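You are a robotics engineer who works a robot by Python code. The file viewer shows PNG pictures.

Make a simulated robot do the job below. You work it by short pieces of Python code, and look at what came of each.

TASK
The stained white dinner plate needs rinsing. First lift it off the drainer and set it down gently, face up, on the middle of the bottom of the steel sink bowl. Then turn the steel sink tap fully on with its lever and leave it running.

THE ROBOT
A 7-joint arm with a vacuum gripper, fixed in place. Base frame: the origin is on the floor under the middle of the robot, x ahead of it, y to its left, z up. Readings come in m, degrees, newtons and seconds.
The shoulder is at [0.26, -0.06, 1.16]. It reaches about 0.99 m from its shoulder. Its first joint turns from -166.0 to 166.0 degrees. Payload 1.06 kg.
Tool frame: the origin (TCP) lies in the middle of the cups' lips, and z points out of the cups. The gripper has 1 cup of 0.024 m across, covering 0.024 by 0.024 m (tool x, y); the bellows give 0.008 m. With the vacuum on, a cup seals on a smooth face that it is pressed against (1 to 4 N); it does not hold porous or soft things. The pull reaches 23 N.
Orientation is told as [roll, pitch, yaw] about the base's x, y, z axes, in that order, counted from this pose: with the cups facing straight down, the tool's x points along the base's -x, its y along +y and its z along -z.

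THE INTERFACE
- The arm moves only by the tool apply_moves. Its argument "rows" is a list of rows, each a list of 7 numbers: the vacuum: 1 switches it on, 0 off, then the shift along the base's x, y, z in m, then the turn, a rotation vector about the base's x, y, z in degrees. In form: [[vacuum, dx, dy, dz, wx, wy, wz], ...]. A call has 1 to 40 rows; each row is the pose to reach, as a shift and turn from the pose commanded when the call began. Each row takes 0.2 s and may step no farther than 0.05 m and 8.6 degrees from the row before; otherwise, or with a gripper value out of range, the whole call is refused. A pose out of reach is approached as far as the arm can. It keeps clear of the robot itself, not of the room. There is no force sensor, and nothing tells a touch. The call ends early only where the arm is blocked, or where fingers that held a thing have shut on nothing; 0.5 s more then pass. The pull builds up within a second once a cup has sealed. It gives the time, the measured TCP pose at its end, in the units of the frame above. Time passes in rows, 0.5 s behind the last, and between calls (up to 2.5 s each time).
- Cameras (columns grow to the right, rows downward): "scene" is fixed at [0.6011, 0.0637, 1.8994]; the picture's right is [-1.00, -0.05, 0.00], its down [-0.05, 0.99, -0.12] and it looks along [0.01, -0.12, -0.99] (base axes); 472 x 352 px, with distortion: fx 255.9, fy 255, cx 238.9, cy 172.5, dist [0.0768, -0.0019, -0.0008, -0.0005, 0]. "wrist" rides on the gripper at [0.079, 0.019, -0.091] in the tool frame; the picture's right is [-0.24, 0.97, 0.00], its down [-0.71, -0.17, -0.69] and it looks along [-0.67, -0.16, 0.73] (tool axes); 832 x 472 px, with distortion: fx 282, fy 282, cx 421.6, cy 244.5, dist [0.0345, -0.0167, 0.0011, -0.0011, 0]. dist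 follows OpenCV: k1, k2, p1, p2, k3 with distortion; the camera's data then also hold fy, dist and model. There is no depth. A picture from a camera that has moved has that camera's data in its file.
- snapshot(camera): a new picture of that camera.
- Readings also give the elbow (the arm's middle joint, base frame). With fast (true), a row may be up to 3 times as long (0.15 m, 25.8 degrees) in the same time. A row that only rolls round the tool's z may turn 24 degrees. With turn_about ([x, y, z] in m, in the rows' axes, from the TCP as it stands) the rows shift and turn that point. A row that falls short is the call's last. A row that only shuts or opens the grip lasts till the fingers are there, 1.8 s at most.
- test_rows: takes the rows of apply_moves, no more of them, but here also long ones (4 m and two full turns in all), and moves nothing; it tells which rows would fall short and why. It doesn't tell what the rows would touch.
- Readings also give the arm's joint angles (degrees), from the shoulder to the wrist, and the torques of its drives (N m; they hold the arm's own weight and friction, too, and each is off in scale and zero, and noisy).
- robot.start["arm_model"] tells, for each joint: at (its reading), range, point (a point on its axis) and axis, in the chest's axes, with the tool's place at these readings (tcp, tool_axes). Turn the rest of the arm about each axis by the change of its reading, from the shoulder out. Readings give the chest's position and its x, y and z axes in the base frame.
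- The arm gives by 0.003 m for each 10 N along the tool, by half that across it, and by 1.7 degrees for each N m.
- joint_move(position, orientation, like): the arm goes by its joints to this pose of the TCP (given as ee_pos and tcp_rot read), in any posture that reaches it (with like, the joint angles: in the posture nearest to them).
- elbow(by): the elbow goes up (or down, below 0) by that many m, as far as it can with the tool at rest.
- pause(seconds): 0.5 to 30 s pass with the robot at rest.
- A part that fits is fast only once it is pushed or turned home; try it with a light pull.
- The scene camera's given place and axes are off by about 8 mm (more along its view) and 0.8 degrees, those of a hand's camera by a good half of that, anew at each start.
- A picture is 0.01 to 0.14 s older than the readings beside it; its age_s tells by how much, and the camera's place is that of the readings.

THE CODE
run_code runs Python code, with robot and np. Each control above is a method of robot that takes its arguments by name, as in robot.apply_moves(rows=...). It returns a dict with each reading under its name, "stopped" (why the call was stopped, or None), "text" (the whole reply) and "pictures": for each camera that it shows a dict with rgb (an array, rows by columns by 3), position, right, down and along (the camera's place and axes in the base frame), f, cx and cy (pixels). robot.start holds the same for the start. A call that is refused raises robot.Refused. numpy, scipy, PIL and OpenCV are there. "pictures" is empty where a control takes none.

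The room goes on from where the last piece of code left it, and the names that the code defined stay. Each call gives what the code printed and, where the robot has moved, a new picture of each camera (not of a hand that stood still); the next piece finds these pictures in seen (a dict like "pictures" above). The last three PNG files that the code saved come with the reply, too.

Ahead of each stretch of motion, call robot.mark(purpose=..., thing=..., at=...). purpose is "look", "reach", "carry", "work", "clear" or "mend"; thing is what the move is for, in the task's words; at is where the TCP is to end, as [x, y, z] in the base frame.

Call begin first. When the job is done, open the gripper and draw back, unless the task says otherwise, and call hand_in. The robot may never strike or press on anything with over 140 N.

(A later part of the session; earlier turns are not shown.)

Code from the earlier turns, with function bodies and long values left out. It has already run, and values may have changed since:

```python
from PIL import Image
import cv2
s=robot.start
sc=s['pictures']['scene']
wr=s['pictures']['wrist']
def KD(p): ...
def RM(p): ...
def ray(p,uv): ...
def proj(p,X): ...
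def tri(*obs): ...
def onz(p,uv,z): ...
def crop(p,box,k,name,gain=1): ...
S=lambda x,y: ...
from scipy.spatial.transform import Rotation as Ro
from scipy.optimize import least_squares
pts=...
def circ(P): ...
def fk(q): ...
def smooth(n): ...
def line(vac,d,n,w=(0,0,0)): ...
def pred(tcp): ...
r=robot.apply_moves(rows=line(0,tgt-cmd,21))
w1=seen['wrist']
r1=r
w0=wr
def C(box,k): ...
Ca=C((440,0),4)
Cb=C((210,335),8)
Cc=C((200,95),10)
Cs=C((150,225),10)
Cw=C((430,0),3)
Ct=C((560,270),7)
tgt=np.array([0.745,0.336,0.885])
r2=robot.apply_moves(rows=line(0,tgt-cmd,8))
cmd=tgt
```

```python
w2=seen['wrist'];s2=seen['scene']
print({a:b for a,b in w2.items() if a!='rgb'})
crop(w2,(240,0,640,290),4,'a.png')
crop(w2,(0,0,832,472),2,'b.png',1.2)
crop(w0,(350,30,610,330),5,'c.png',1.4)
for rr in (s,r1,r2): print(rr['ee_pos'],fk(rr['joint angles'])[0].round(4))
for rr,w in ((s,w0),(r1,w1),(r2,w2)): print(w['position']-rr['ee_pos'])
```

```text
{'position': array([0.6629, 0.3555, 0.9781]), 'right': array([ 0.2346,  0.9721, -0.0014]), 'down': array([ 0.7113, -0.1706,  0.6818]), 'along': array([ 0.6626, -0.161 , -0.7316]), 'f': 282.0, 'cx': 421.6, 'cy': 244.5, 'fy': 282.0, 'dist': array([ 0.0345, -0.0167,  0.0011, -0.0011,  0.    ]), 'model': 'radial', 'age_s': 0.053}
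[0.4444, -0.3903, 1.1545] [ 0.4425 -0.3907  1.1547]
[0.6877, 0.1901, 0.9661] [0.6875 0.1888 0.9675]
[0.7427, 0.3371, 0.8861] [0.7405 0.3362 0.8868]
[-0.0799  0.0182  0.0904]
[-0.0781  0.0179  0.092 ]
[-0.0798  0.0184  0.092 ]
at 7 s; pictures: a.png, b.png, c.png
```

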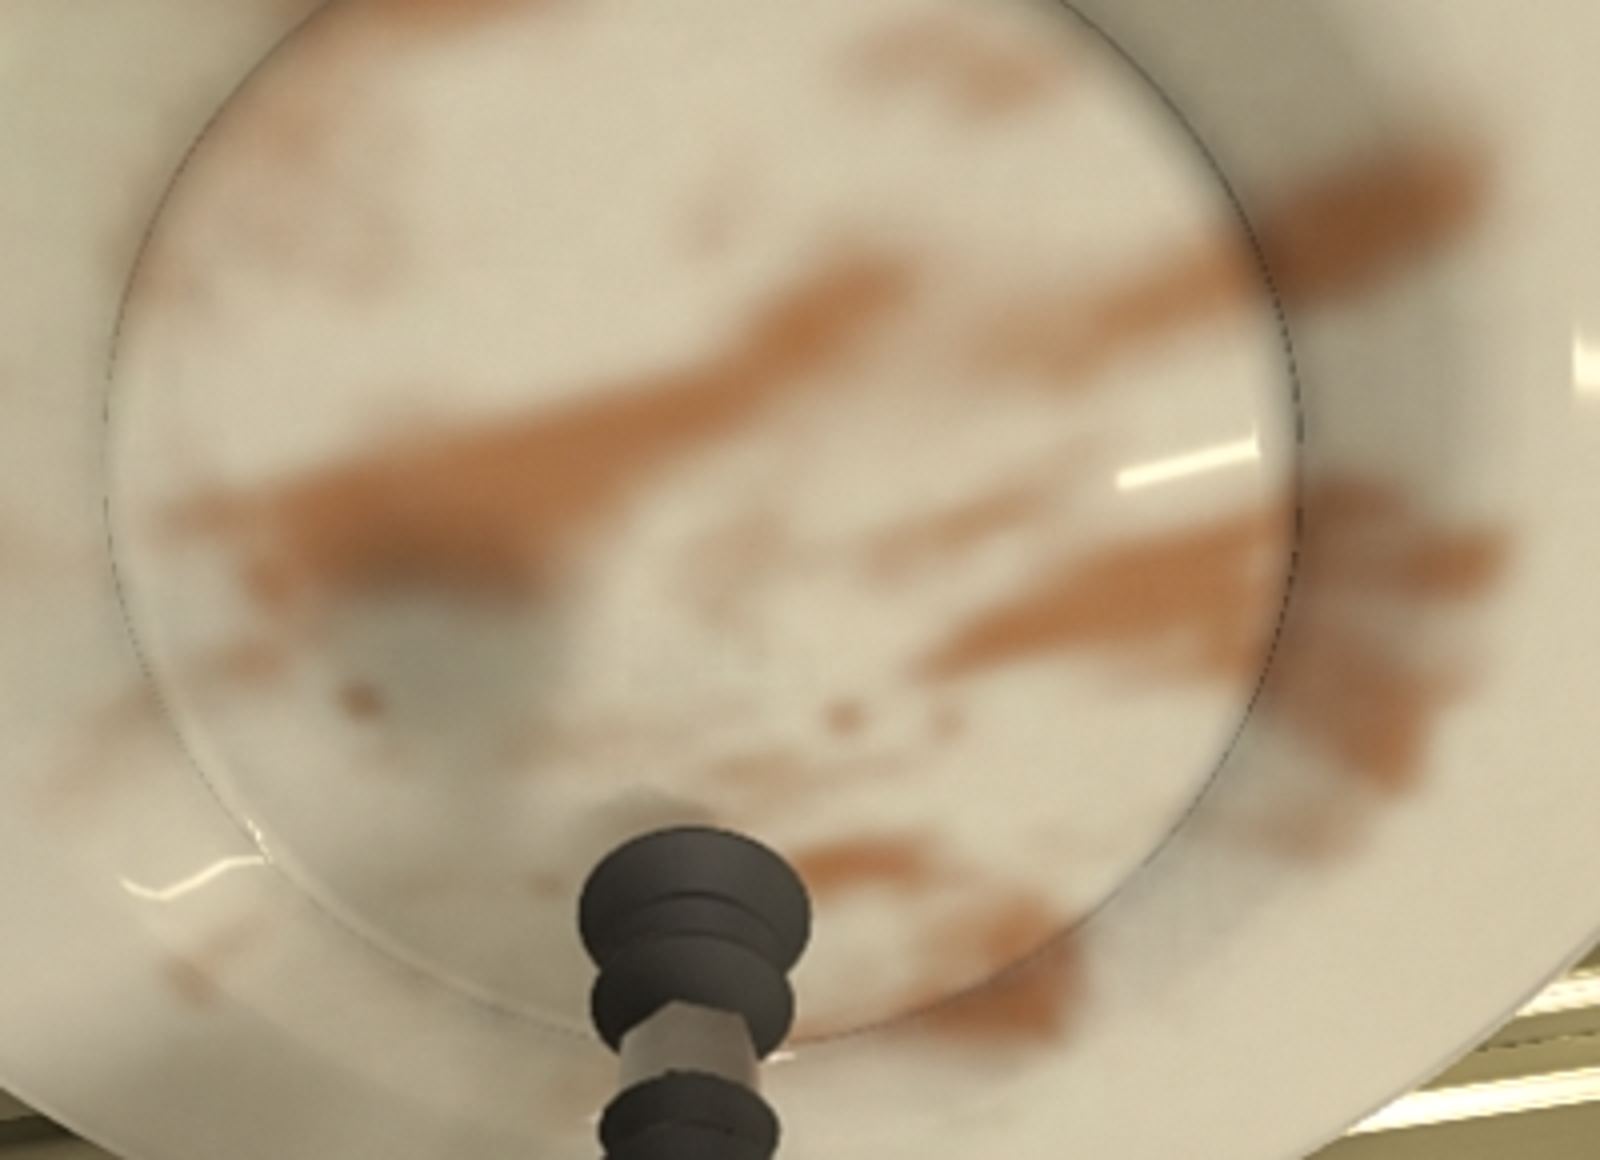

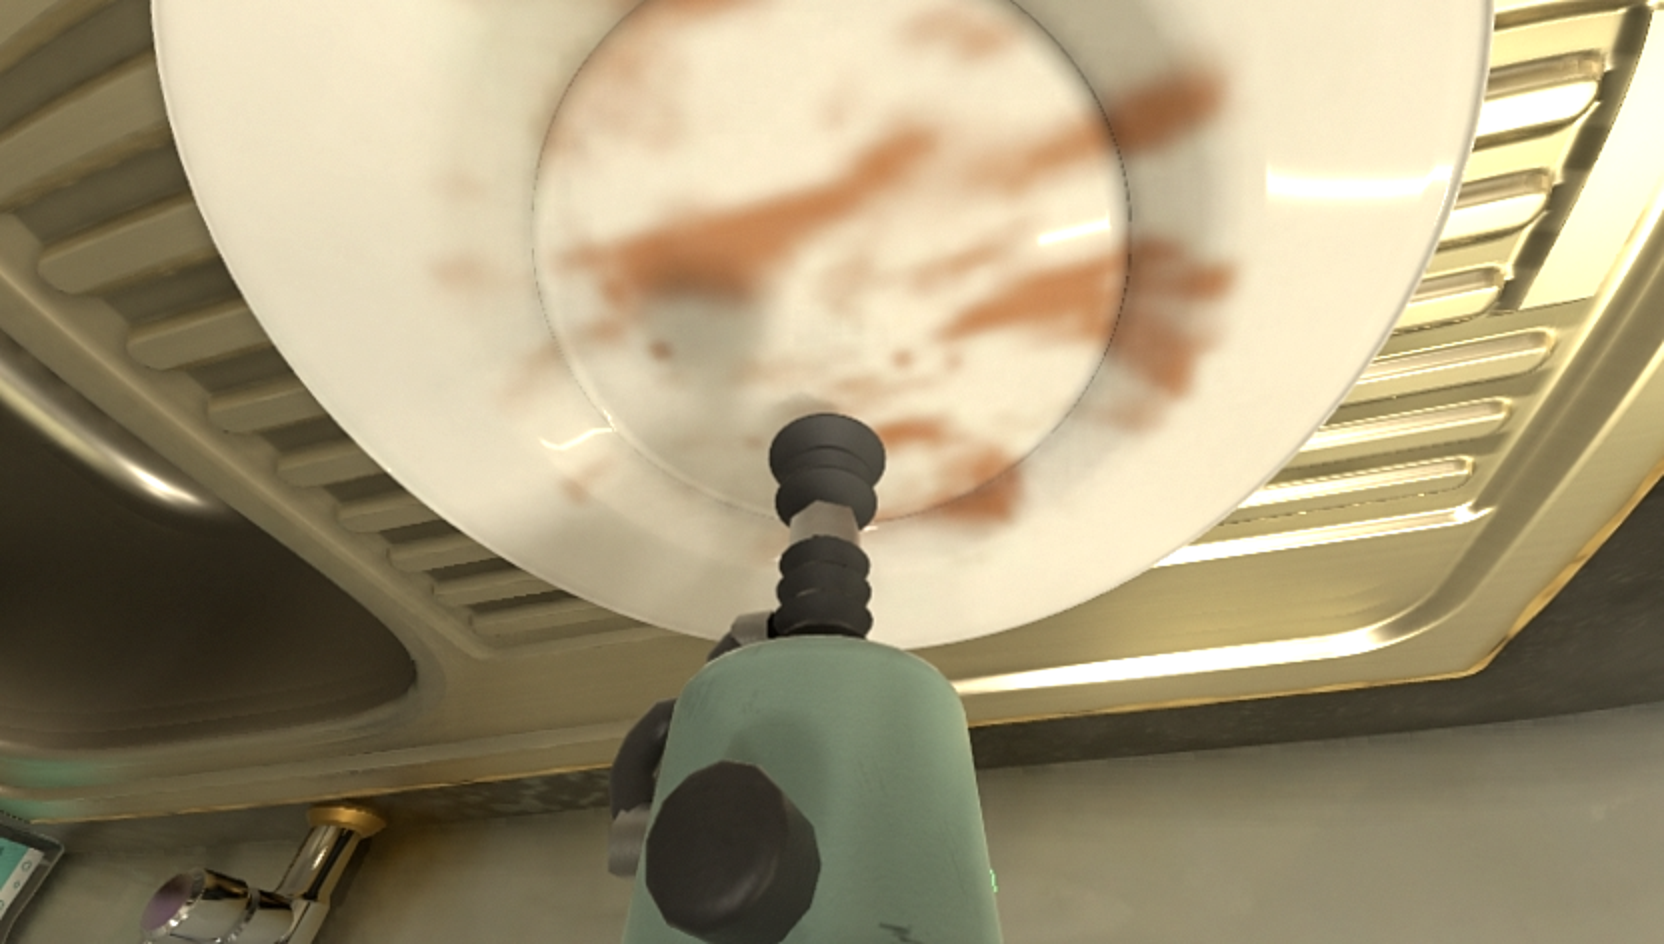

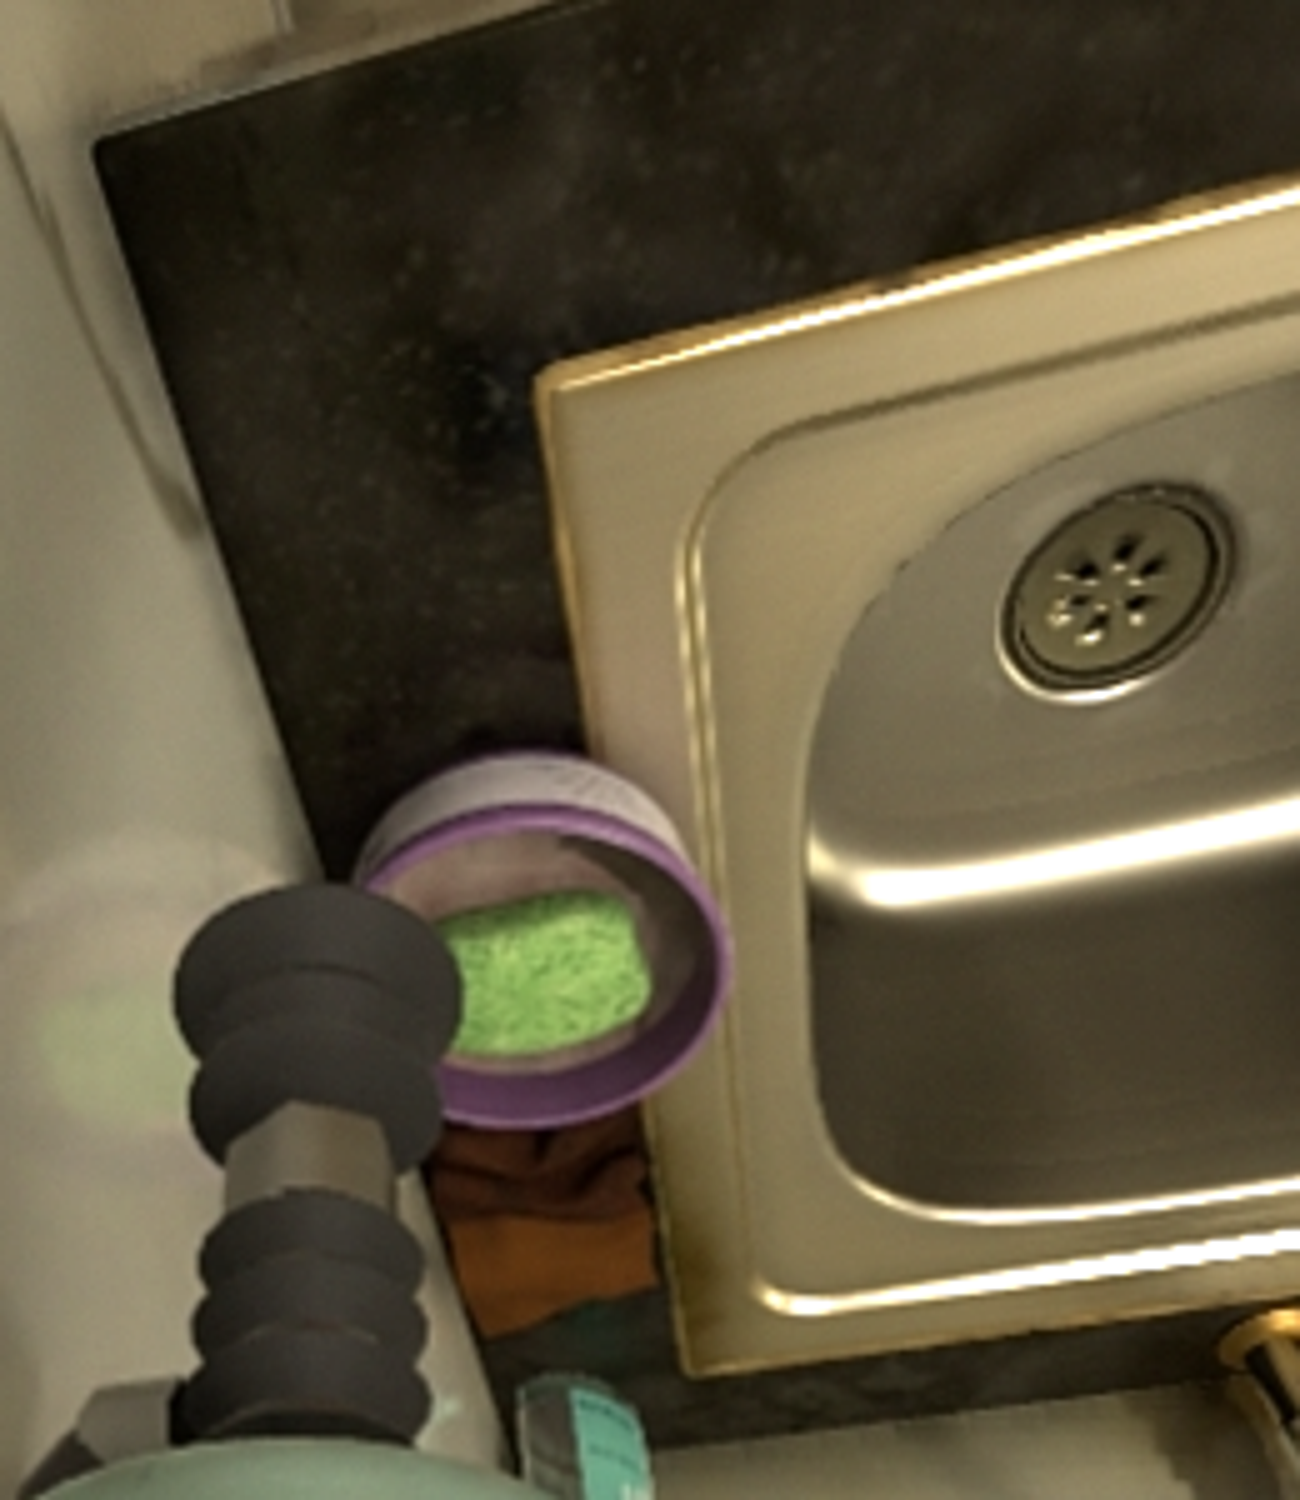

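```python
C2a=C((240,0),4);F2=C((0,0),2);C0=C((350,30),5);Sb=C((120,80),5);Ccup=C((360,190),8)
R0=np.diag([-1.,1,-1])
def Rtool(rr): return Ro.from_euler('xyz',rr['tcp_rot'],degrees=True).as_matrix()@R0
views={'w0':(w0,s),'w1':(w1,r1),'w2':(w2,r2),'sc':(sc,None)}
Rtc=Ro.from_matrix(np.array([Rtool(rr).T@RM(w) for w,rr in list(views.values())[:3]])).mean().as_matrix()
ttc=np.array([0.079,0.0185,-0.0912])
PT={'drain':{'w0':C0(1114,589),'w1':Cc(528,452),'sc':Sb(463,447)},
 'hub':{'w0':Ct(457,230),'w1':Cb(428,362),'w2':F2(168,903)},
 'cornerFR':{'w0':C0(688,1378),'w1':F2(312,735),'sc':Sb(171,100)},
 'cornerNR':{'w0':C0(534,372),'sc':Sb(729,129)},
 'cornerFL':{'w1':F2(1602,562),'w2':F2(1482,673),'sc':Sb(34,1295)},
 'counter':{'w0':C0(93,143),'sc':Sb(820,31)},
 'dot':{'w1':Ca(477,566),'w2':C2a(360,701),'sc':Cs(510,332)},
 'dot2':{'w1':Ca(806,576),'w2':C2a(846,717),'sc':Cs(450,496)},
 'dot3':{'w1':Ca(287,776),'w2':C2a(190,980),'sc':Cs(436,236)},
 'dot4':{'w1':Ca(875,577),'w2':C2a(947,719)},
 'dot5':{'w1':Ca(527,708),'w2':C2a(546,883)},
 'tip':{'w0':Ct(505,455),'w1':Cb(197,790)},
}
CI={'well':{'w1':[Ca(*p) for p in [(1202,300),(1180,175),(1100,85),(1180,410),(1100,555),(1000,662),(900,735),(700,832),(480,310)]],
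            'w2':[C2a(*p) for p in [(330,2),(200,138),(122,315),(106,510),(150,680),(1062,2),(1200,155),(1280,315),(1301,500),(1260,690),(1150,860),(960,995),(400,965)]]},
    'rim':{'w1':[Ca(*p) for p in [(355,2),(205,225),(110,460),(85,660),(160,900),(350,1030),(560,1058),(850,1002),(1100,888),(1350,690),(1540,470)]],
           'w2':[F2(*p) for p in [(152,5),(185,175),(280,360),(450,525),(650,622),(950,643),(1150,568),(1320,435),(1440,245),(1493,20)]],
           'sc':[Cs(*p) for p in pts]}}
cup=[C2a(*p) for p in [(579,914),(595,868),(640,836),(695,826),(750,837),(795,870),(811,914),(797,962),(595,962)]]
flat=['cornerFR','cornerNR','cornerFL','counter']
def adj(p,dt,dr,e=np.zeros(6)):
    q=dict(p);R=RM(p);U,_,V=np.linalg.svd(R);R=U@V
    q['position']=p['position']+R@dt+e[:3]
    R=Ro.from_rotvec(e[3:]).as_matrix()@R@Ro.from_rotvec(dr).as_matrix()
    q['right'],q['down'],q['along']=R.T;return q
def bundle(verbose=True):
    wn=[k for k in views if k!='sc'];pn=list(PT);cn=list(CI)
    x0=np.r_[np.zeros(12+6*len(wn)),np.concatenate([tri(*[(views[v][0],uv) for v,uv in PT[n].items()])[0] for n in pn]),np.concatenate([CI0[c] for c in cn])]
    def un(x):
        cams={k:adj(views[k][0],x[:3],x[3:6],x[12+6*i:18+6*i]) for i,k in enumerate(wn)}
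        cams['sc']=adj(sc,x[6:9],x[9:12]);o=12+6*len(wn)
        P={n:x[o+3*i:o+3*i+3] for i,n in enumerate(pn)};o+=3*len(pn)
        return cams,P,{n:x[o+4*i:o+4*i+4] for i,n in enumerate(cn)}
    def res(x):
        cams,P,Cq=un(x);r=[x[:3]/.004,x[3:6]/np.radians(.45),x[6:9]/[.007,.007,.012],x[9:12]/np.radians(.7)]
        for i in range(len(wn)): r+=[x[12+6*i:15+6*i]/.0007,x[15+6*i:18+6*i]/np.radians(.12)]
        for n in pn:
            for v,uv in PT[n].items(): r.append((proj(cams[v],P[n])[0]-uv)/(0.6 if not(n=='tip' and v=='w0') else 2))
        for n in cn:
            c=Cq[n]
            for v,l in CI[n].items():
                Q=np.array([onz(cams[v],uv,c[2]) for uv in l]);d=np.linalg.norm(Q-cams[v]['position'],axis=1)
                r.append((np.linalg.norm(Q[:,:2]-c[:2],axis=1)-c[3])/(d/270*0.8))
        pc=dict(w0);pc['position']=ttc;pc['right'],pc['down'],pc['along']=Rtc.T;pc=adj(pc,x[:3],x[3:6])
        r.append(np.array([np.linalg.norm(onz(pc,uv,-0.0003)[:2])-.012 for uv in cup])/.0005)
        z=np.array([P[n][2] for n in flat]);r.append((z-z.mean())/.0015)
        return np.concatenate(r)
    sol=least_squares(res,x0,x_scale=1e-3,loss='soft_l1',f_scale=2)
    cams,P,Cq=un(sol.x);sd=np.sqrt(np.diag(np.linalg.inv(sol.jac.T@sol.jac)));_,sP,sC=un(sd)
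    if verbose:
        print('cost',sol.cost,len(sol.fun)-len(x0));print('wrist',sol.x[:3].round(4),np.degrees(sol.x[3:6]).round(2),'scene',sol.x[6:9].round(4),np.degrees(sol.x[9:12]).round(2))
        for n in pn: print(n,P[n].round(4),sP[n].round(4))
        for n in cn: print(n,Cq[n].round(4),sC[n].round(4))
    return sol.x,cams,P,Cq
CI0={'well':[.745,.335,.825,.07],'rim':[.745,.335,.85,.126]}
X,cams,PP,CC=bundle()
```

```text
cost 25.179630924030302 86
wrist [0.0039 0.0026 0.0052] [-0.14 -0.07  0.33] scene [ 0.003   0.0048 -0.0023] [-0.18  0.25 -0.37]
drain [ 0.7362 -0.0963  0.608 ] [0.0022 0.0018 0.0027]
hub [ 0.9406 -0.0826  0.9036] [0.0019 0.0019 0.0019]
cornerFR [ 0.9834 -0.3507  0.8379] [0.0028 0.0023 0.0023]
cornerNR [ 0.5027 -0.3529  0.8387] [0.0018 0.0014 0.0026]
cornerFL [0.9821 0.5907 0.8387] [0.0029 0.0025 0.0021]
counter [ 0.4268 -0.4481  0.8381] [0.0018 0.0015 0.0027]
dot [0.7313 0.2925 0.8407] [0.0013 0.0007 0.0018]
dot2 [0.7494 0.3547 0.8404] [0.0014 0.0008 0.0019]
dot3 [0.7621 0.2531 0.8529] [0.0014 0.0008 0.0017]
dot4 [0.753  0.3678 0.8403] [0.0015 0.0009 0.0019]
dot5 [0.7664 0.3055 0.8404] [0.0014 0.0008 0.0018]
tip [ 0.9458 -0.0984  0.9606] [0.0033 0.0031 0.0021]
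well [0.7373 0.3385 0.8414 0.0722] [0.0014 0.0008 0.0019 0.0006]
rim [0.7375 0.3384 0.8599 0.1245] [0.0014 0.0008 0.0017 0.0006]
at 7 s; pictures: none, as the robot has not moved
```

```python
OFF=np.array([-0.002,0.0004,0.0013])
robot.mark(purpose='reach',thing='the stained white dinner plate',at=[0.7374,0.3385,0.8365])
tgt=np.array([0.7374,0.3385,0.8365])-OFF
d=tgt-cmd;rows=[]
for i,k in enumerate(smooth(7)):
    rows.append([int(i>=4),*(d[:2]*min(1,k*1.6)),d[2]*k,0,0,0])
r3=robot.apply_moves(rows=rows);cmd=tgt
print(r3['text'])
```

```text
t: 9.0
ee_pos: [0.7374, 0.34, 0.841]
tcp_rot: [0.0, 0.0, -0.1]
joint angles: [-33.3, 60.9, 18.3, 90.7, -30.0, 33.2, 68.2]
joint torques: [-0.32, -5.86, 0.49, 1.99, 0.7, -0.63, 0.0]
elbow: [0.5691, 0.1586, 1.3304]
joints allow a turn about the tool's z of: [160.0, -260.0]
chest position: [0.2609, -0.0001, 1.1591]
chest axes: [[1.0, -0.0001, -0.0004], [0.0001, 1.0, 0.0002], [0.0004, -0.0002, 1.0]]
at 9 s; pictures: scene, wrist
```

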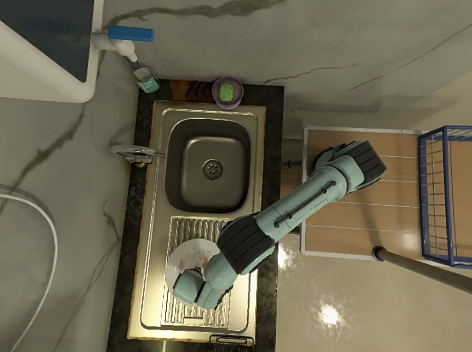

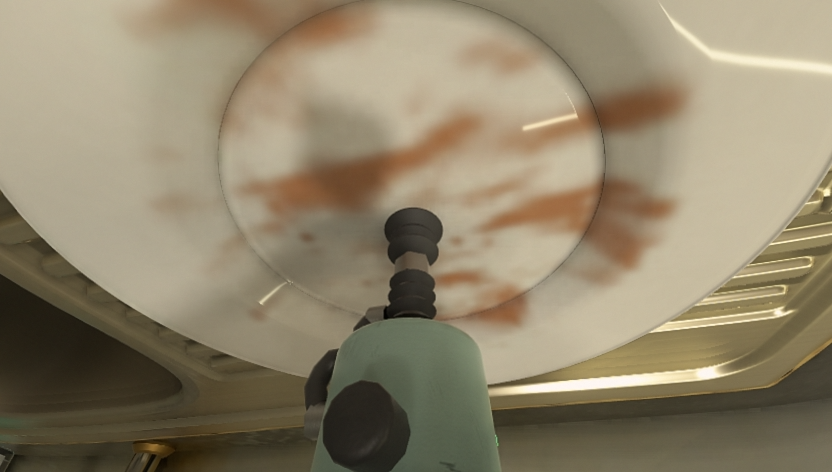

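```python
w3=seen['wrist']
crop(w3,(200,0,620,330),4,'a.png')
im=np.hstack([w2['rgb'][195:330,370:460],w3['rgb'][195:330,370:460]])
Image.fromarray(im).resize((180*8,135*8),Image.BICUBIC).save('b.png')
print(w3['position']-r3['ee_pos'],fk(r3['joint angles'])[0])
```

```text
[-0.079   0.0193  0.093 ] [0.73765058 0.33912442 0.84235073]
at 9 s; pictures: a.png, b.png
```

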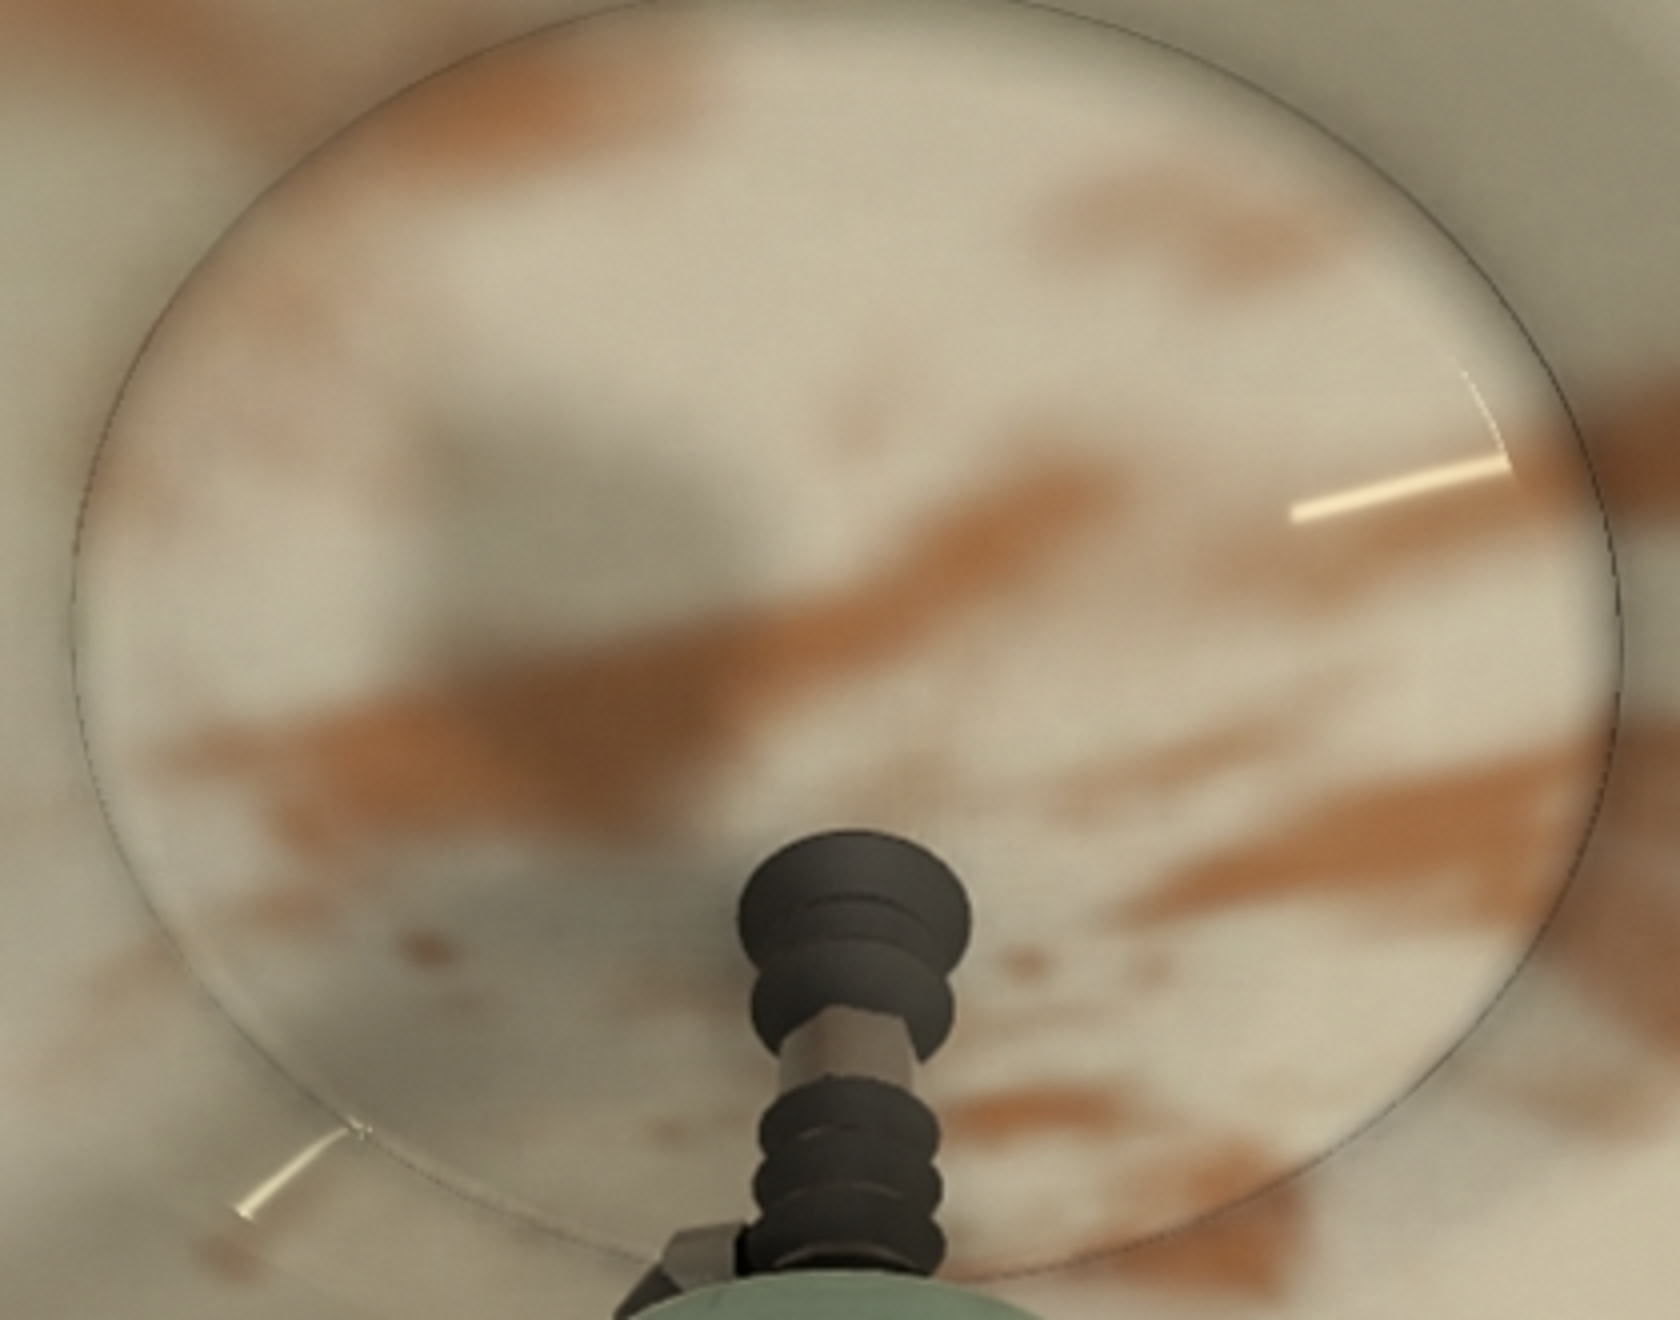

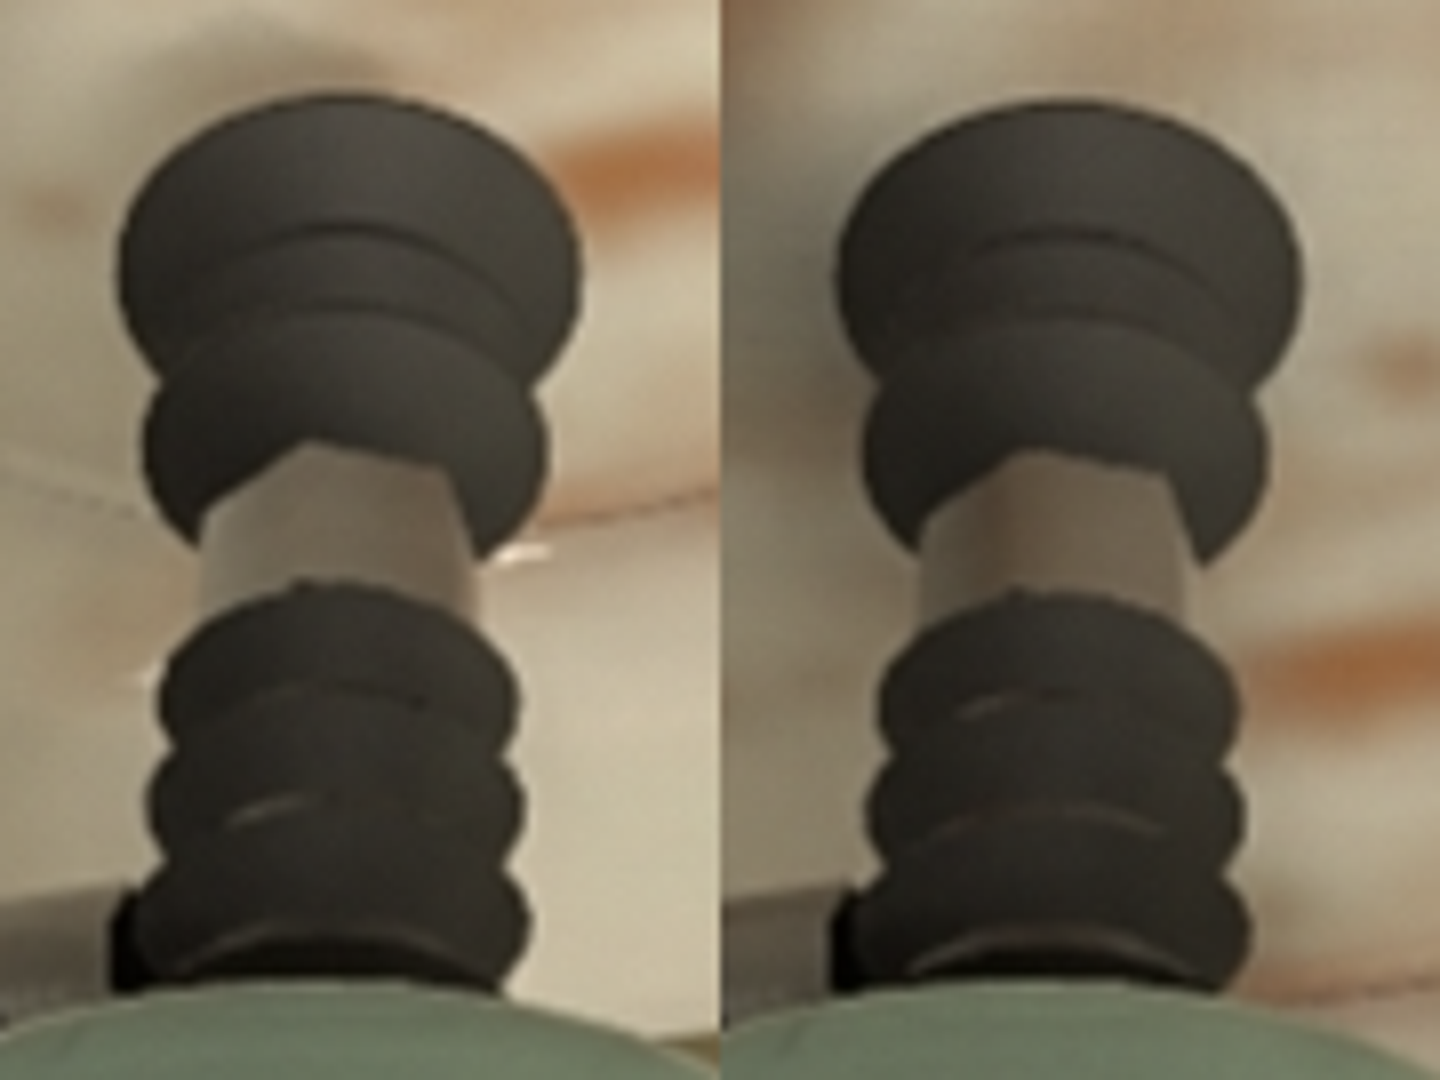

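```python
C3=C((200,0),4)
views['w3']=(w3,r3)
for n,p in dict(dot=(429,947),dot2=(1027,964),dot3=(228,1258),dot4=(1152,966),dot5=(666,1130)).items(): PT[n]['w3']=C3(*p)
CI['well']['w3']=[C3(*p) for p in [(640,4),(400,92),(200,265),(100,450),(72,630),(90,780),(180,955),(360,1132),(1030,2),(1300,112),(1500,305),(1600,505),(1622,650),(1590,835),(1500,990),(1350,1140),(1150,1250)]]
PT['cornerFL']['w3']=(771,387.5)
X,cams,PP,CC=bundle()
def ortho(p,z,xr,yr,res=0.0005,gain=1):
    xs=np.arange(xr[1],xr[0],-res);ys=np.arange(yr[1],yr[0],-res)
    G=np.stack(np.meshgrid(xs,ys,indexing='ij'),-1);Q=np.c_[G.reshape(-1,2),np.full(G.shape[0]*G.shape[1],z)]
    c=(Q-p['position'])@RM(p);n=c[:,:2]/c[:,2:];r2_=(n**2).sum(1);k=p['dist']
    x=n[:,0]*(1+k[0]*r2_+k[1]*r2_**2)+2*k[2]*n[:,0]*n[:,1]+k[3]*(r2_+2*n[:,0]**2)
    y=n[:,1]*(1+k[0]*r2_+k[1]*r2_**2)+2*k[3]*n[:,0]*n[:,1]+k[2]*(r2_+2*n[:,1]**2)
    u=x*p['f']+p['cx'];v=y*p['fy']+p['cy'];u[(r2_>3.5)|(c[:,2]<0)]=-10
    im=cv2.remap(p['rgb'],u.reshape(G.shape[:2]).astype('f4'),v.reshape(G.shape[:2]).astype('f4'),cv2.INTER_CUBIC)
    return np.clip(im*float(gain),0,255).astype('u1')
xr=(0.5,1.0);yr=(-0.35,0.15)
top=np.hstack([ortho(cams[k],0.836,xr,yr,.001,1.4) for k in('sc','w0','w1')])
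bot=np.hstack([ortho(cams[k],0.612,xr,yr,.001,1.8) for k in('sc','w0','w1')])
Image.fromarray(np.vstack([top,bot])).save('a.png')
xr=(0.676,0.796);yr=(-0.156,-0.036)
Image.fromarray(np.hstack([ortho(cams[k],PP['drain'][2],xr,yr,.0002,2) for k in('sc','w0','w1')])).save('b.png')
```

```text
cost 38.01486017079306 115
wrist [0.0039 0.0028 0.0052] [-0.05 -0.07  0.34] scene [ 0.0022  0.0047 -0.003 ] [-0.21  0.3  -0.33]
drain [ 0.7356 -0.0959  0.6078] [0.0021 0.0017 0.0027]
hub [ 0.9403 -0.0826  0.9033] [0.0019 0.0019 0.0019]
cornerFR [ 0.9827 -0.3506  0.8376] [0.0027 0.0022 0.0022]
cornerNR [ 0.5023 -0.3527  0.8386] [0.0018 0.0014 0.0025]
cornerFL [0.9826 0.5906 0.8389] [0.0027 0.0023 0.0019]
counter [ 0.4264 -0.4479  0.838 ] [0.0018 0.0015 0.0026]
dot [0.7317 0.2931 0.8401] [0.0012 0.0007 0.0017]
dot2 [0.7498 0.3555 0.8399] [0.0013 0.0008 0.0017]
dot3 [0.7623 0.2535 0.8529] [0.0013 0.0008 0.0016]
dot4 [0.7536 0.3688 0.8397] [0.0014 0.0008 0.0017]
dot5 [0.7671 0.3062 0.8399] [0.0013 0.0007 0.0017]
tip [ 0.9455 -0.0984  0.9604] [0.0033 0.0031 0.002 ]
well [0.7375 0.3393 0.841  0.0725] [0.0013 0.0007 0.0017 0.0006]
rim [0.7377 0.3392 0.8597 0.1249] [0.0013 0.0008 0.0016 0.0006]
at 9 s; pictures: a.png, b.png
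```

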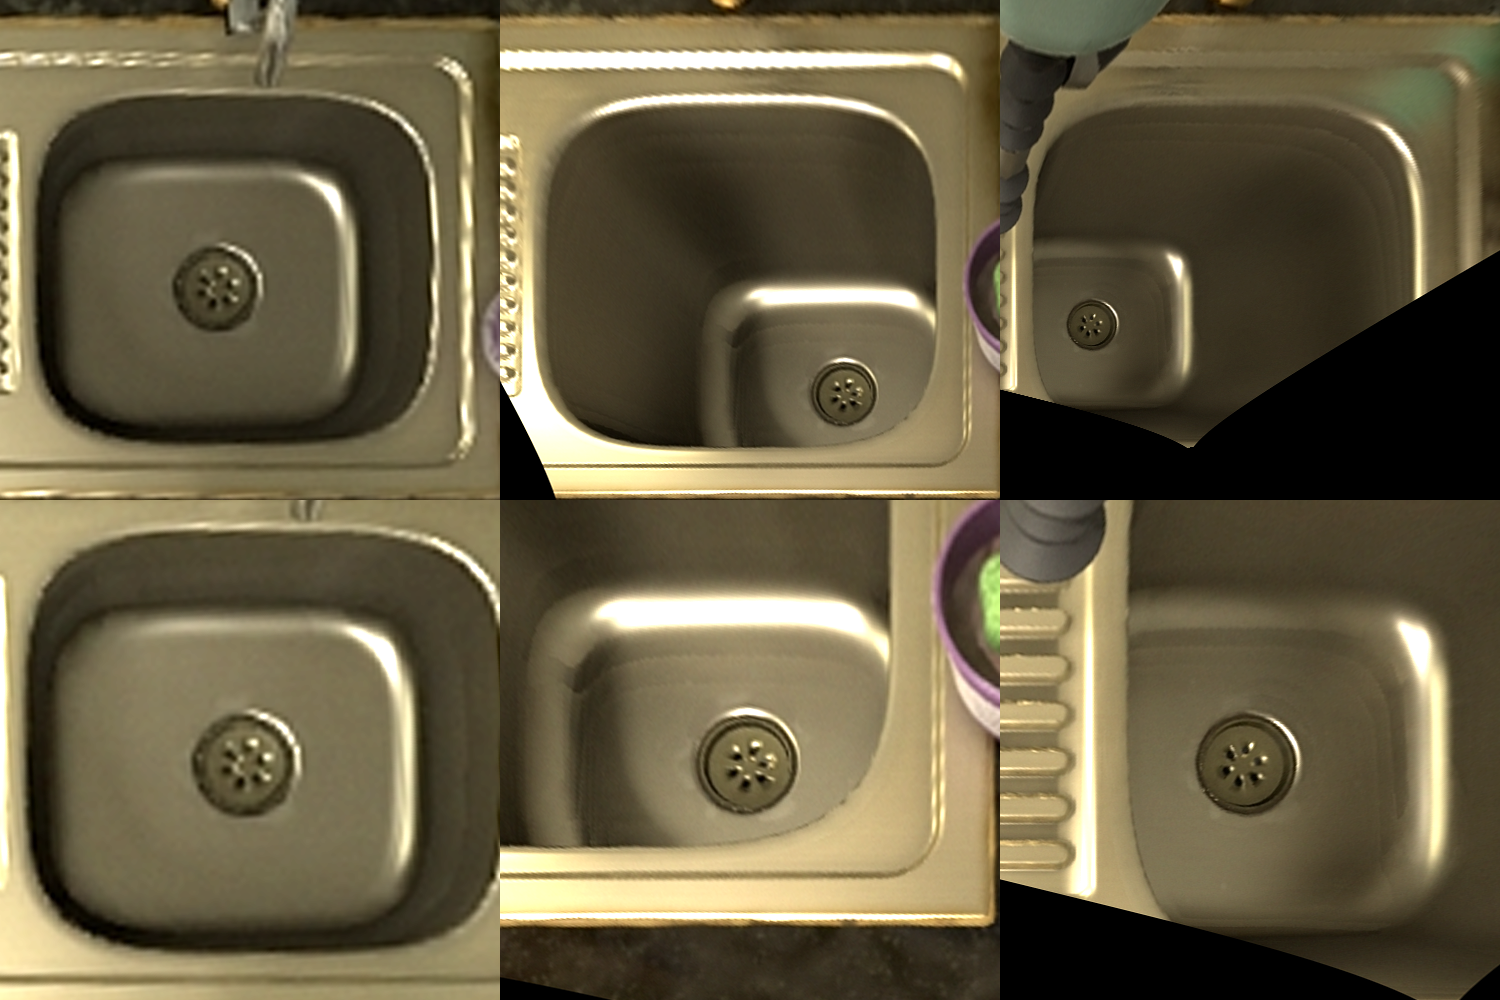

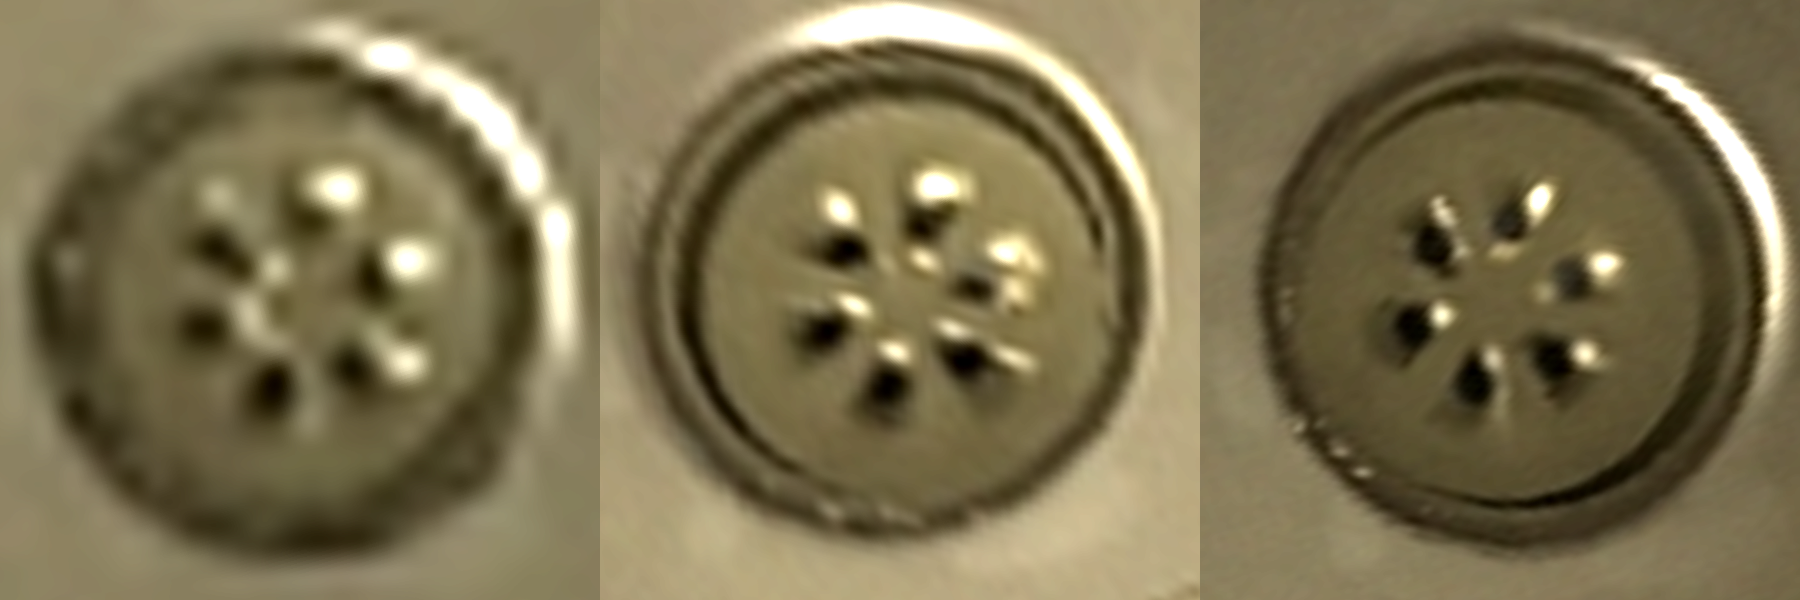

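```python
robot.mark(purpose='carry',thing='the stained white dinner plate',at=[0.732,-0.088,0.622])
d=np.array([0,-0.012,0.055])
rows=[[1,0,d[1]*k**3,d[2]*k,0,0,0] for k in smooth(7)]
r4=robot.apply_moves(rows=rows);cmd=cmd+d
print(r4['text'])
```

```text
t: 10.6
ee_pos: [0.7378, 0.326, 0.8918]
tcp_rot: [0.0, 0.2, -0.1]
joint angles: [-31.3, 54.9, 19.6, 94.1, -27.8, 36.0, 66.0]
joint torques: [0.11, -16.25, 1.65, -2.31, 0.29, 0.12, -0.03]
elbow: [0.563, 0.1391, 1.3685]
joints allow a turn about the tool's z of: [160.0, -260.0]
chest position: [0.2616, 0.0, 1.1589]
chest axes: [[1.0, 0.0001, -0.001], [-0.0001, 1.0, -0.0002], [0.001, 0.0002, 1.0]]
at 11 s; pictures: scene, wrist
```

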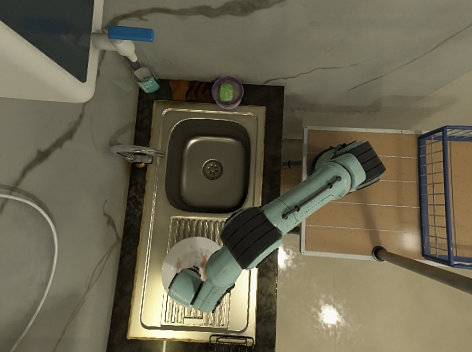

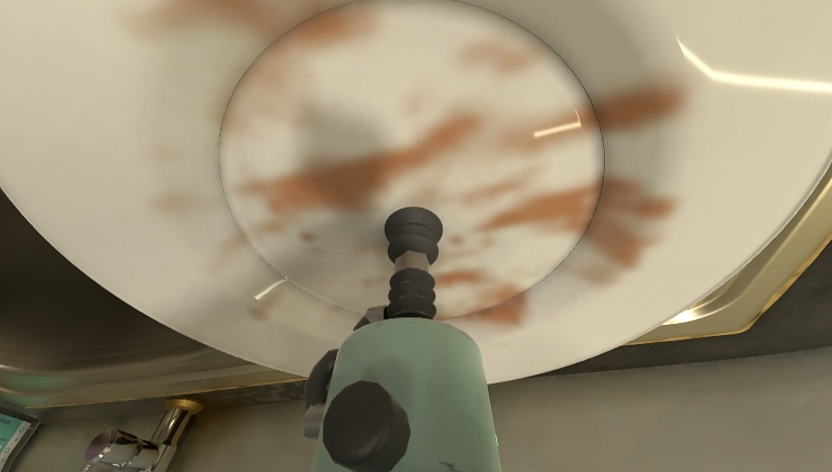

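```python
w4=seen['wrist']
xr=(0.60,0.90);yr=(0.10,0.24)
rowsI=[np.hstack([ortho(cams[k],z,xr,yr,.0004,1.2) for k in('w0','w1','w2','w3')]) for z in (0.832,)]
Image.fromarray(np.vstack(rowsI)).save('a.png')
def path(way,n,rad=0.04,prof=None):
    # polyline with rounded corners, eased timing; way: list of 6-vectors or 3-vectors
    way=[np.array(w,float) for w in way];P=[way[0]]
    for a,b,c in zip(way,way[1:],way[2:]):
        la=np.linalg.norm((b-a)[:3]);lc=np.linalg.norm((c-b)[:3])
        p0=b+(a-b)*min(rad/la,.5);p2=b+(c-b)*min(rad/lc,.5)
        P+=[(1-t)**2*p0+2*t*(1-t)*b+t*t*p2 for t in np.linspace(0,1,20)]
    P=np.array(P+[way[-1]]);L=np.r_[0,np.cumsum(np.linalg.norm(np.diff(P[:,:3],axis=0),axis=1)+1e-9)]
    u=(smooth(n) if prof is None else prof)*L[-1]
    return np.array([np.interp(u,L,P[:,i]) for i in range(P.shape[1])]).T
tgt=np.array([0.7335,-0.088,0.634])
pp=path([cmd,[0.7335,-0.088,0.895],tgt],28,rad=0.09)
rows=[[1,*(p-cmd),0,0,0] for p in pp]
print(pp.round(3));print(robot.test_rows(rows=rows)['text'])
```

```text
[[ 0.739  0.324  0.89 ]
 [ 0.739  0.317  0.89 ]
 [ 0.739  0.306  0.89 ]
 [ 0.739  0.291  0.891]
 [ 0.739  0.272  0.891]
 [ 0.738  0.25   0.891]
 [ 0.738  0.226  0.891]
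 [ 0.738  0.199  0.892]
 [ 0.737  0.17   0.892]
 [ 0.737  0.139  0.892]
 [ 0.736  0.107  0.893]
 [ 0.736  0.074  0.893]
 [ 0.735  0.04   0.894]
 [ 0.735  0.006  0.894]
 [ 0.734 -0.028  0.891]
 [ 0.734 -0.059  0.878]
 [ 0.734 -0.079  0.852]
 [ 0.734 -0.087  0.821]
 [ 0.734 -0.088  0.79 ]
 [ 0.734 -0.088  0.761]
 [ 0.734 -0.088  0.734]
 [ 0.734 -0.088  0.71 ]
 [ 0.734 -0.088  0.688]
 [ 0.734 -0.088  0.669]
 [ 0.734 -0.088  0.654]
 [ 0.734 -0.088  0.643]
 [ 0.734 -0.088  0.636]
 [ 0.734 -0.088  0.634]]
every row is in reach
at 11 s; pictures: scene, wrist, a.png
```

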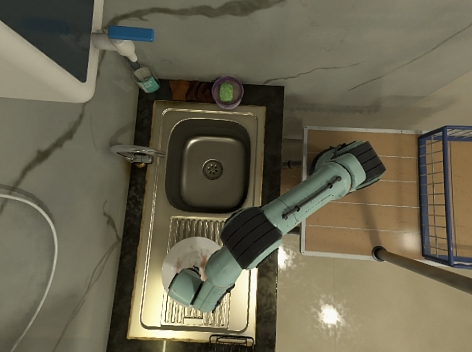

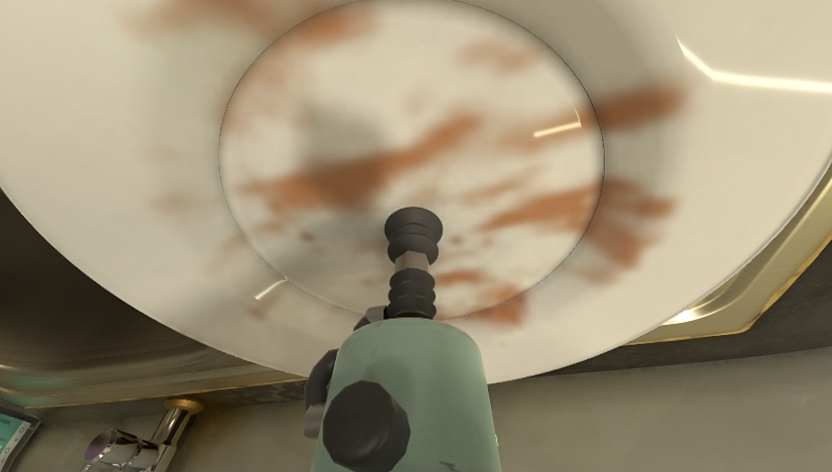

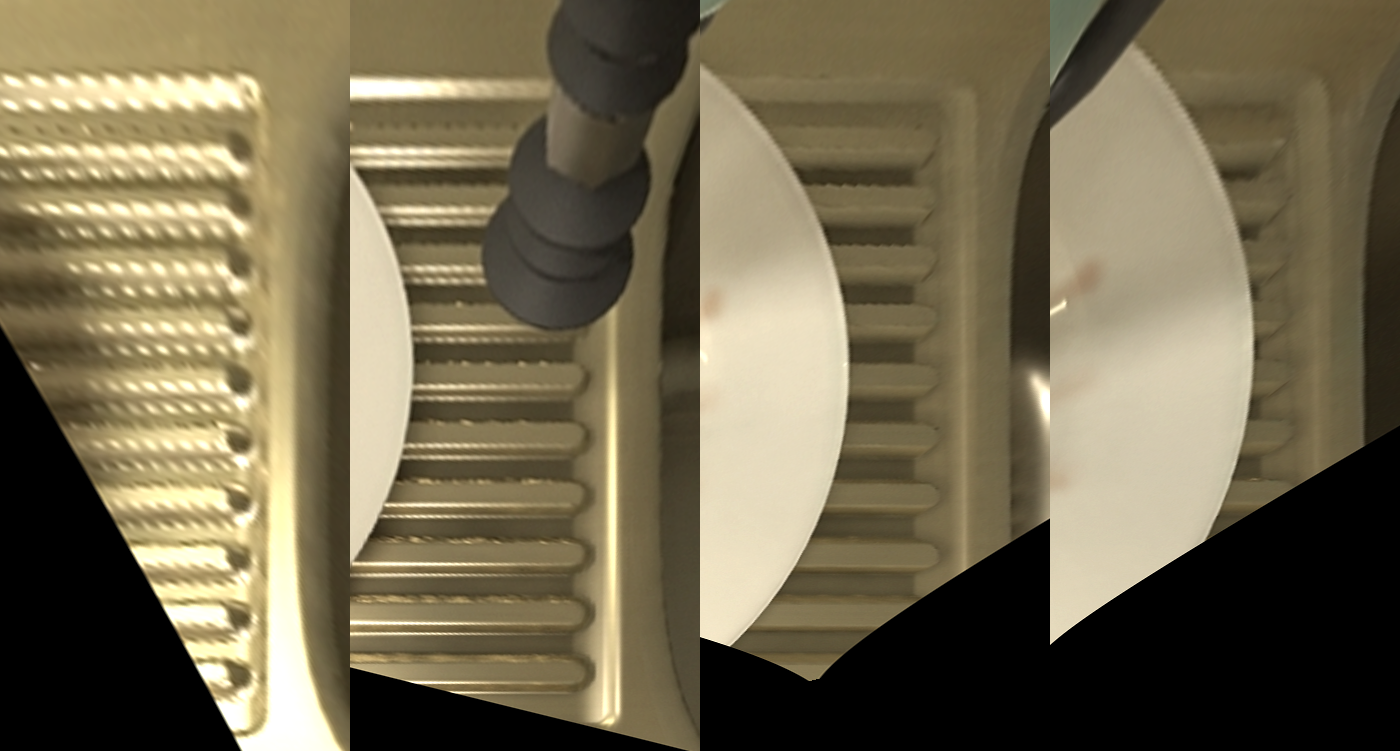

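```python
robot.mark(purpose='carry',thing='the stained white dinner plate',at=[0.732,-0.088,0.623])
r5=robot.apply_moves(rows=rows);cmd=tgt.copy()
print(r5['text'])
```

```text
t: 16.5
ee_pos: [0.7314, -0.0884, 0.6346]
tcp_rot: [0.0, 0.2, -0.1]
joint angles: [-5.5, 78.8, -2.3, 104.8, -32.4, -4.1, 37.4]
joint torques: [-0.07, -18.03, 0.71, -0.18, 0.05, 0.09, -0.05]
elbow: [0.6717, -0.0203, 1.2039]
joints allow a turn about the tool's z of: [220.0, -280.0]
chest position: [0.2617, -0.0004, 1.1588]
chest axes: [[1.0, 0.0, -0.0011], [0.0, 1.0, 0.0001], [0.0011, -0.0001, 1.0]]
at 17 s; pictures: scene, wrist
```

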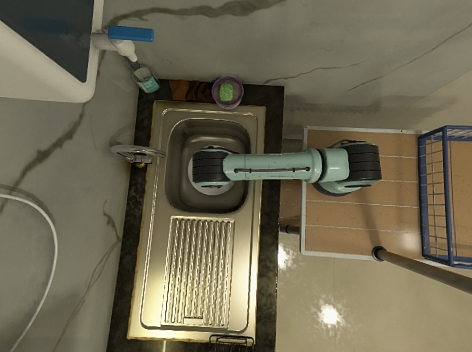

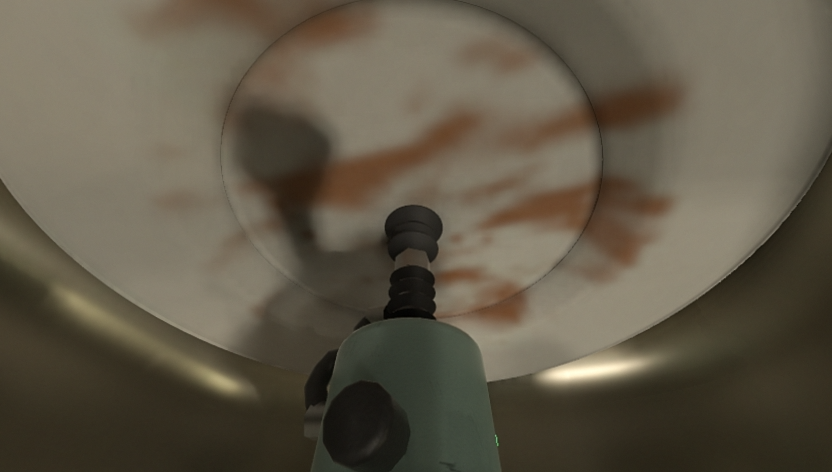

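```python
w5=seen['wrist']
def cupedge(w):
    g=w['rgb'][196:216,410:418].astype(float).mean((1,2));hi=g[:5].mean();lo=g[-4:].mean()
    return round(196+np.clip((g-lo)/(hi-lo),0,1).sum(),2)
print([cupedge(w) for w in (w2,w3,w4,w5)])
robot.mark(purpose='carry',thing='the stained white dinner plate',at=[0.732,-0.088,0.623])
d=np.array([0,0,-0.010])
r6=robot.apply_moves(rows=line(1,d,5));cmd=cmd+d
print(r6['text'],cmd)
w6=robot.snapshot(camera='wrist')['pictures']['wrist'];print(cupedge(w6),w6['position'][2]-.0912)
```

```text
[np.float64(204.81), np.float64(206.93), np.float64(206.49), np.float64(204.7)]
t: 17.6
ee_pos: [0.731, -0.0885, 0.6259]
tcp_rot: [0.0, 0.2, -0.1]
joint angles: [-5.5, 79.9, -2.3, 103.7, -32.3, -4.1, 37.4]
joint torques: [-0.39, -15.52, 0.92, -1.02, 0.03, -0.17, 0.02]
elbow: [0.6726, -0.0207, 1.1926]
joints allow a turn about the tool's z of: [220.0, -280.0]
chest position: [0.2616, -0.0004, 1.1589]
chest axes: [[1.0, 0.0, -0.0009], [0.0, 1.0, 0.0001], [0.0009, -0.0001, 1.0]] [ 0.7335 -0.088   0.624 ]
204.89 0.6254
at 18 s; pictures: scene, wrist
```

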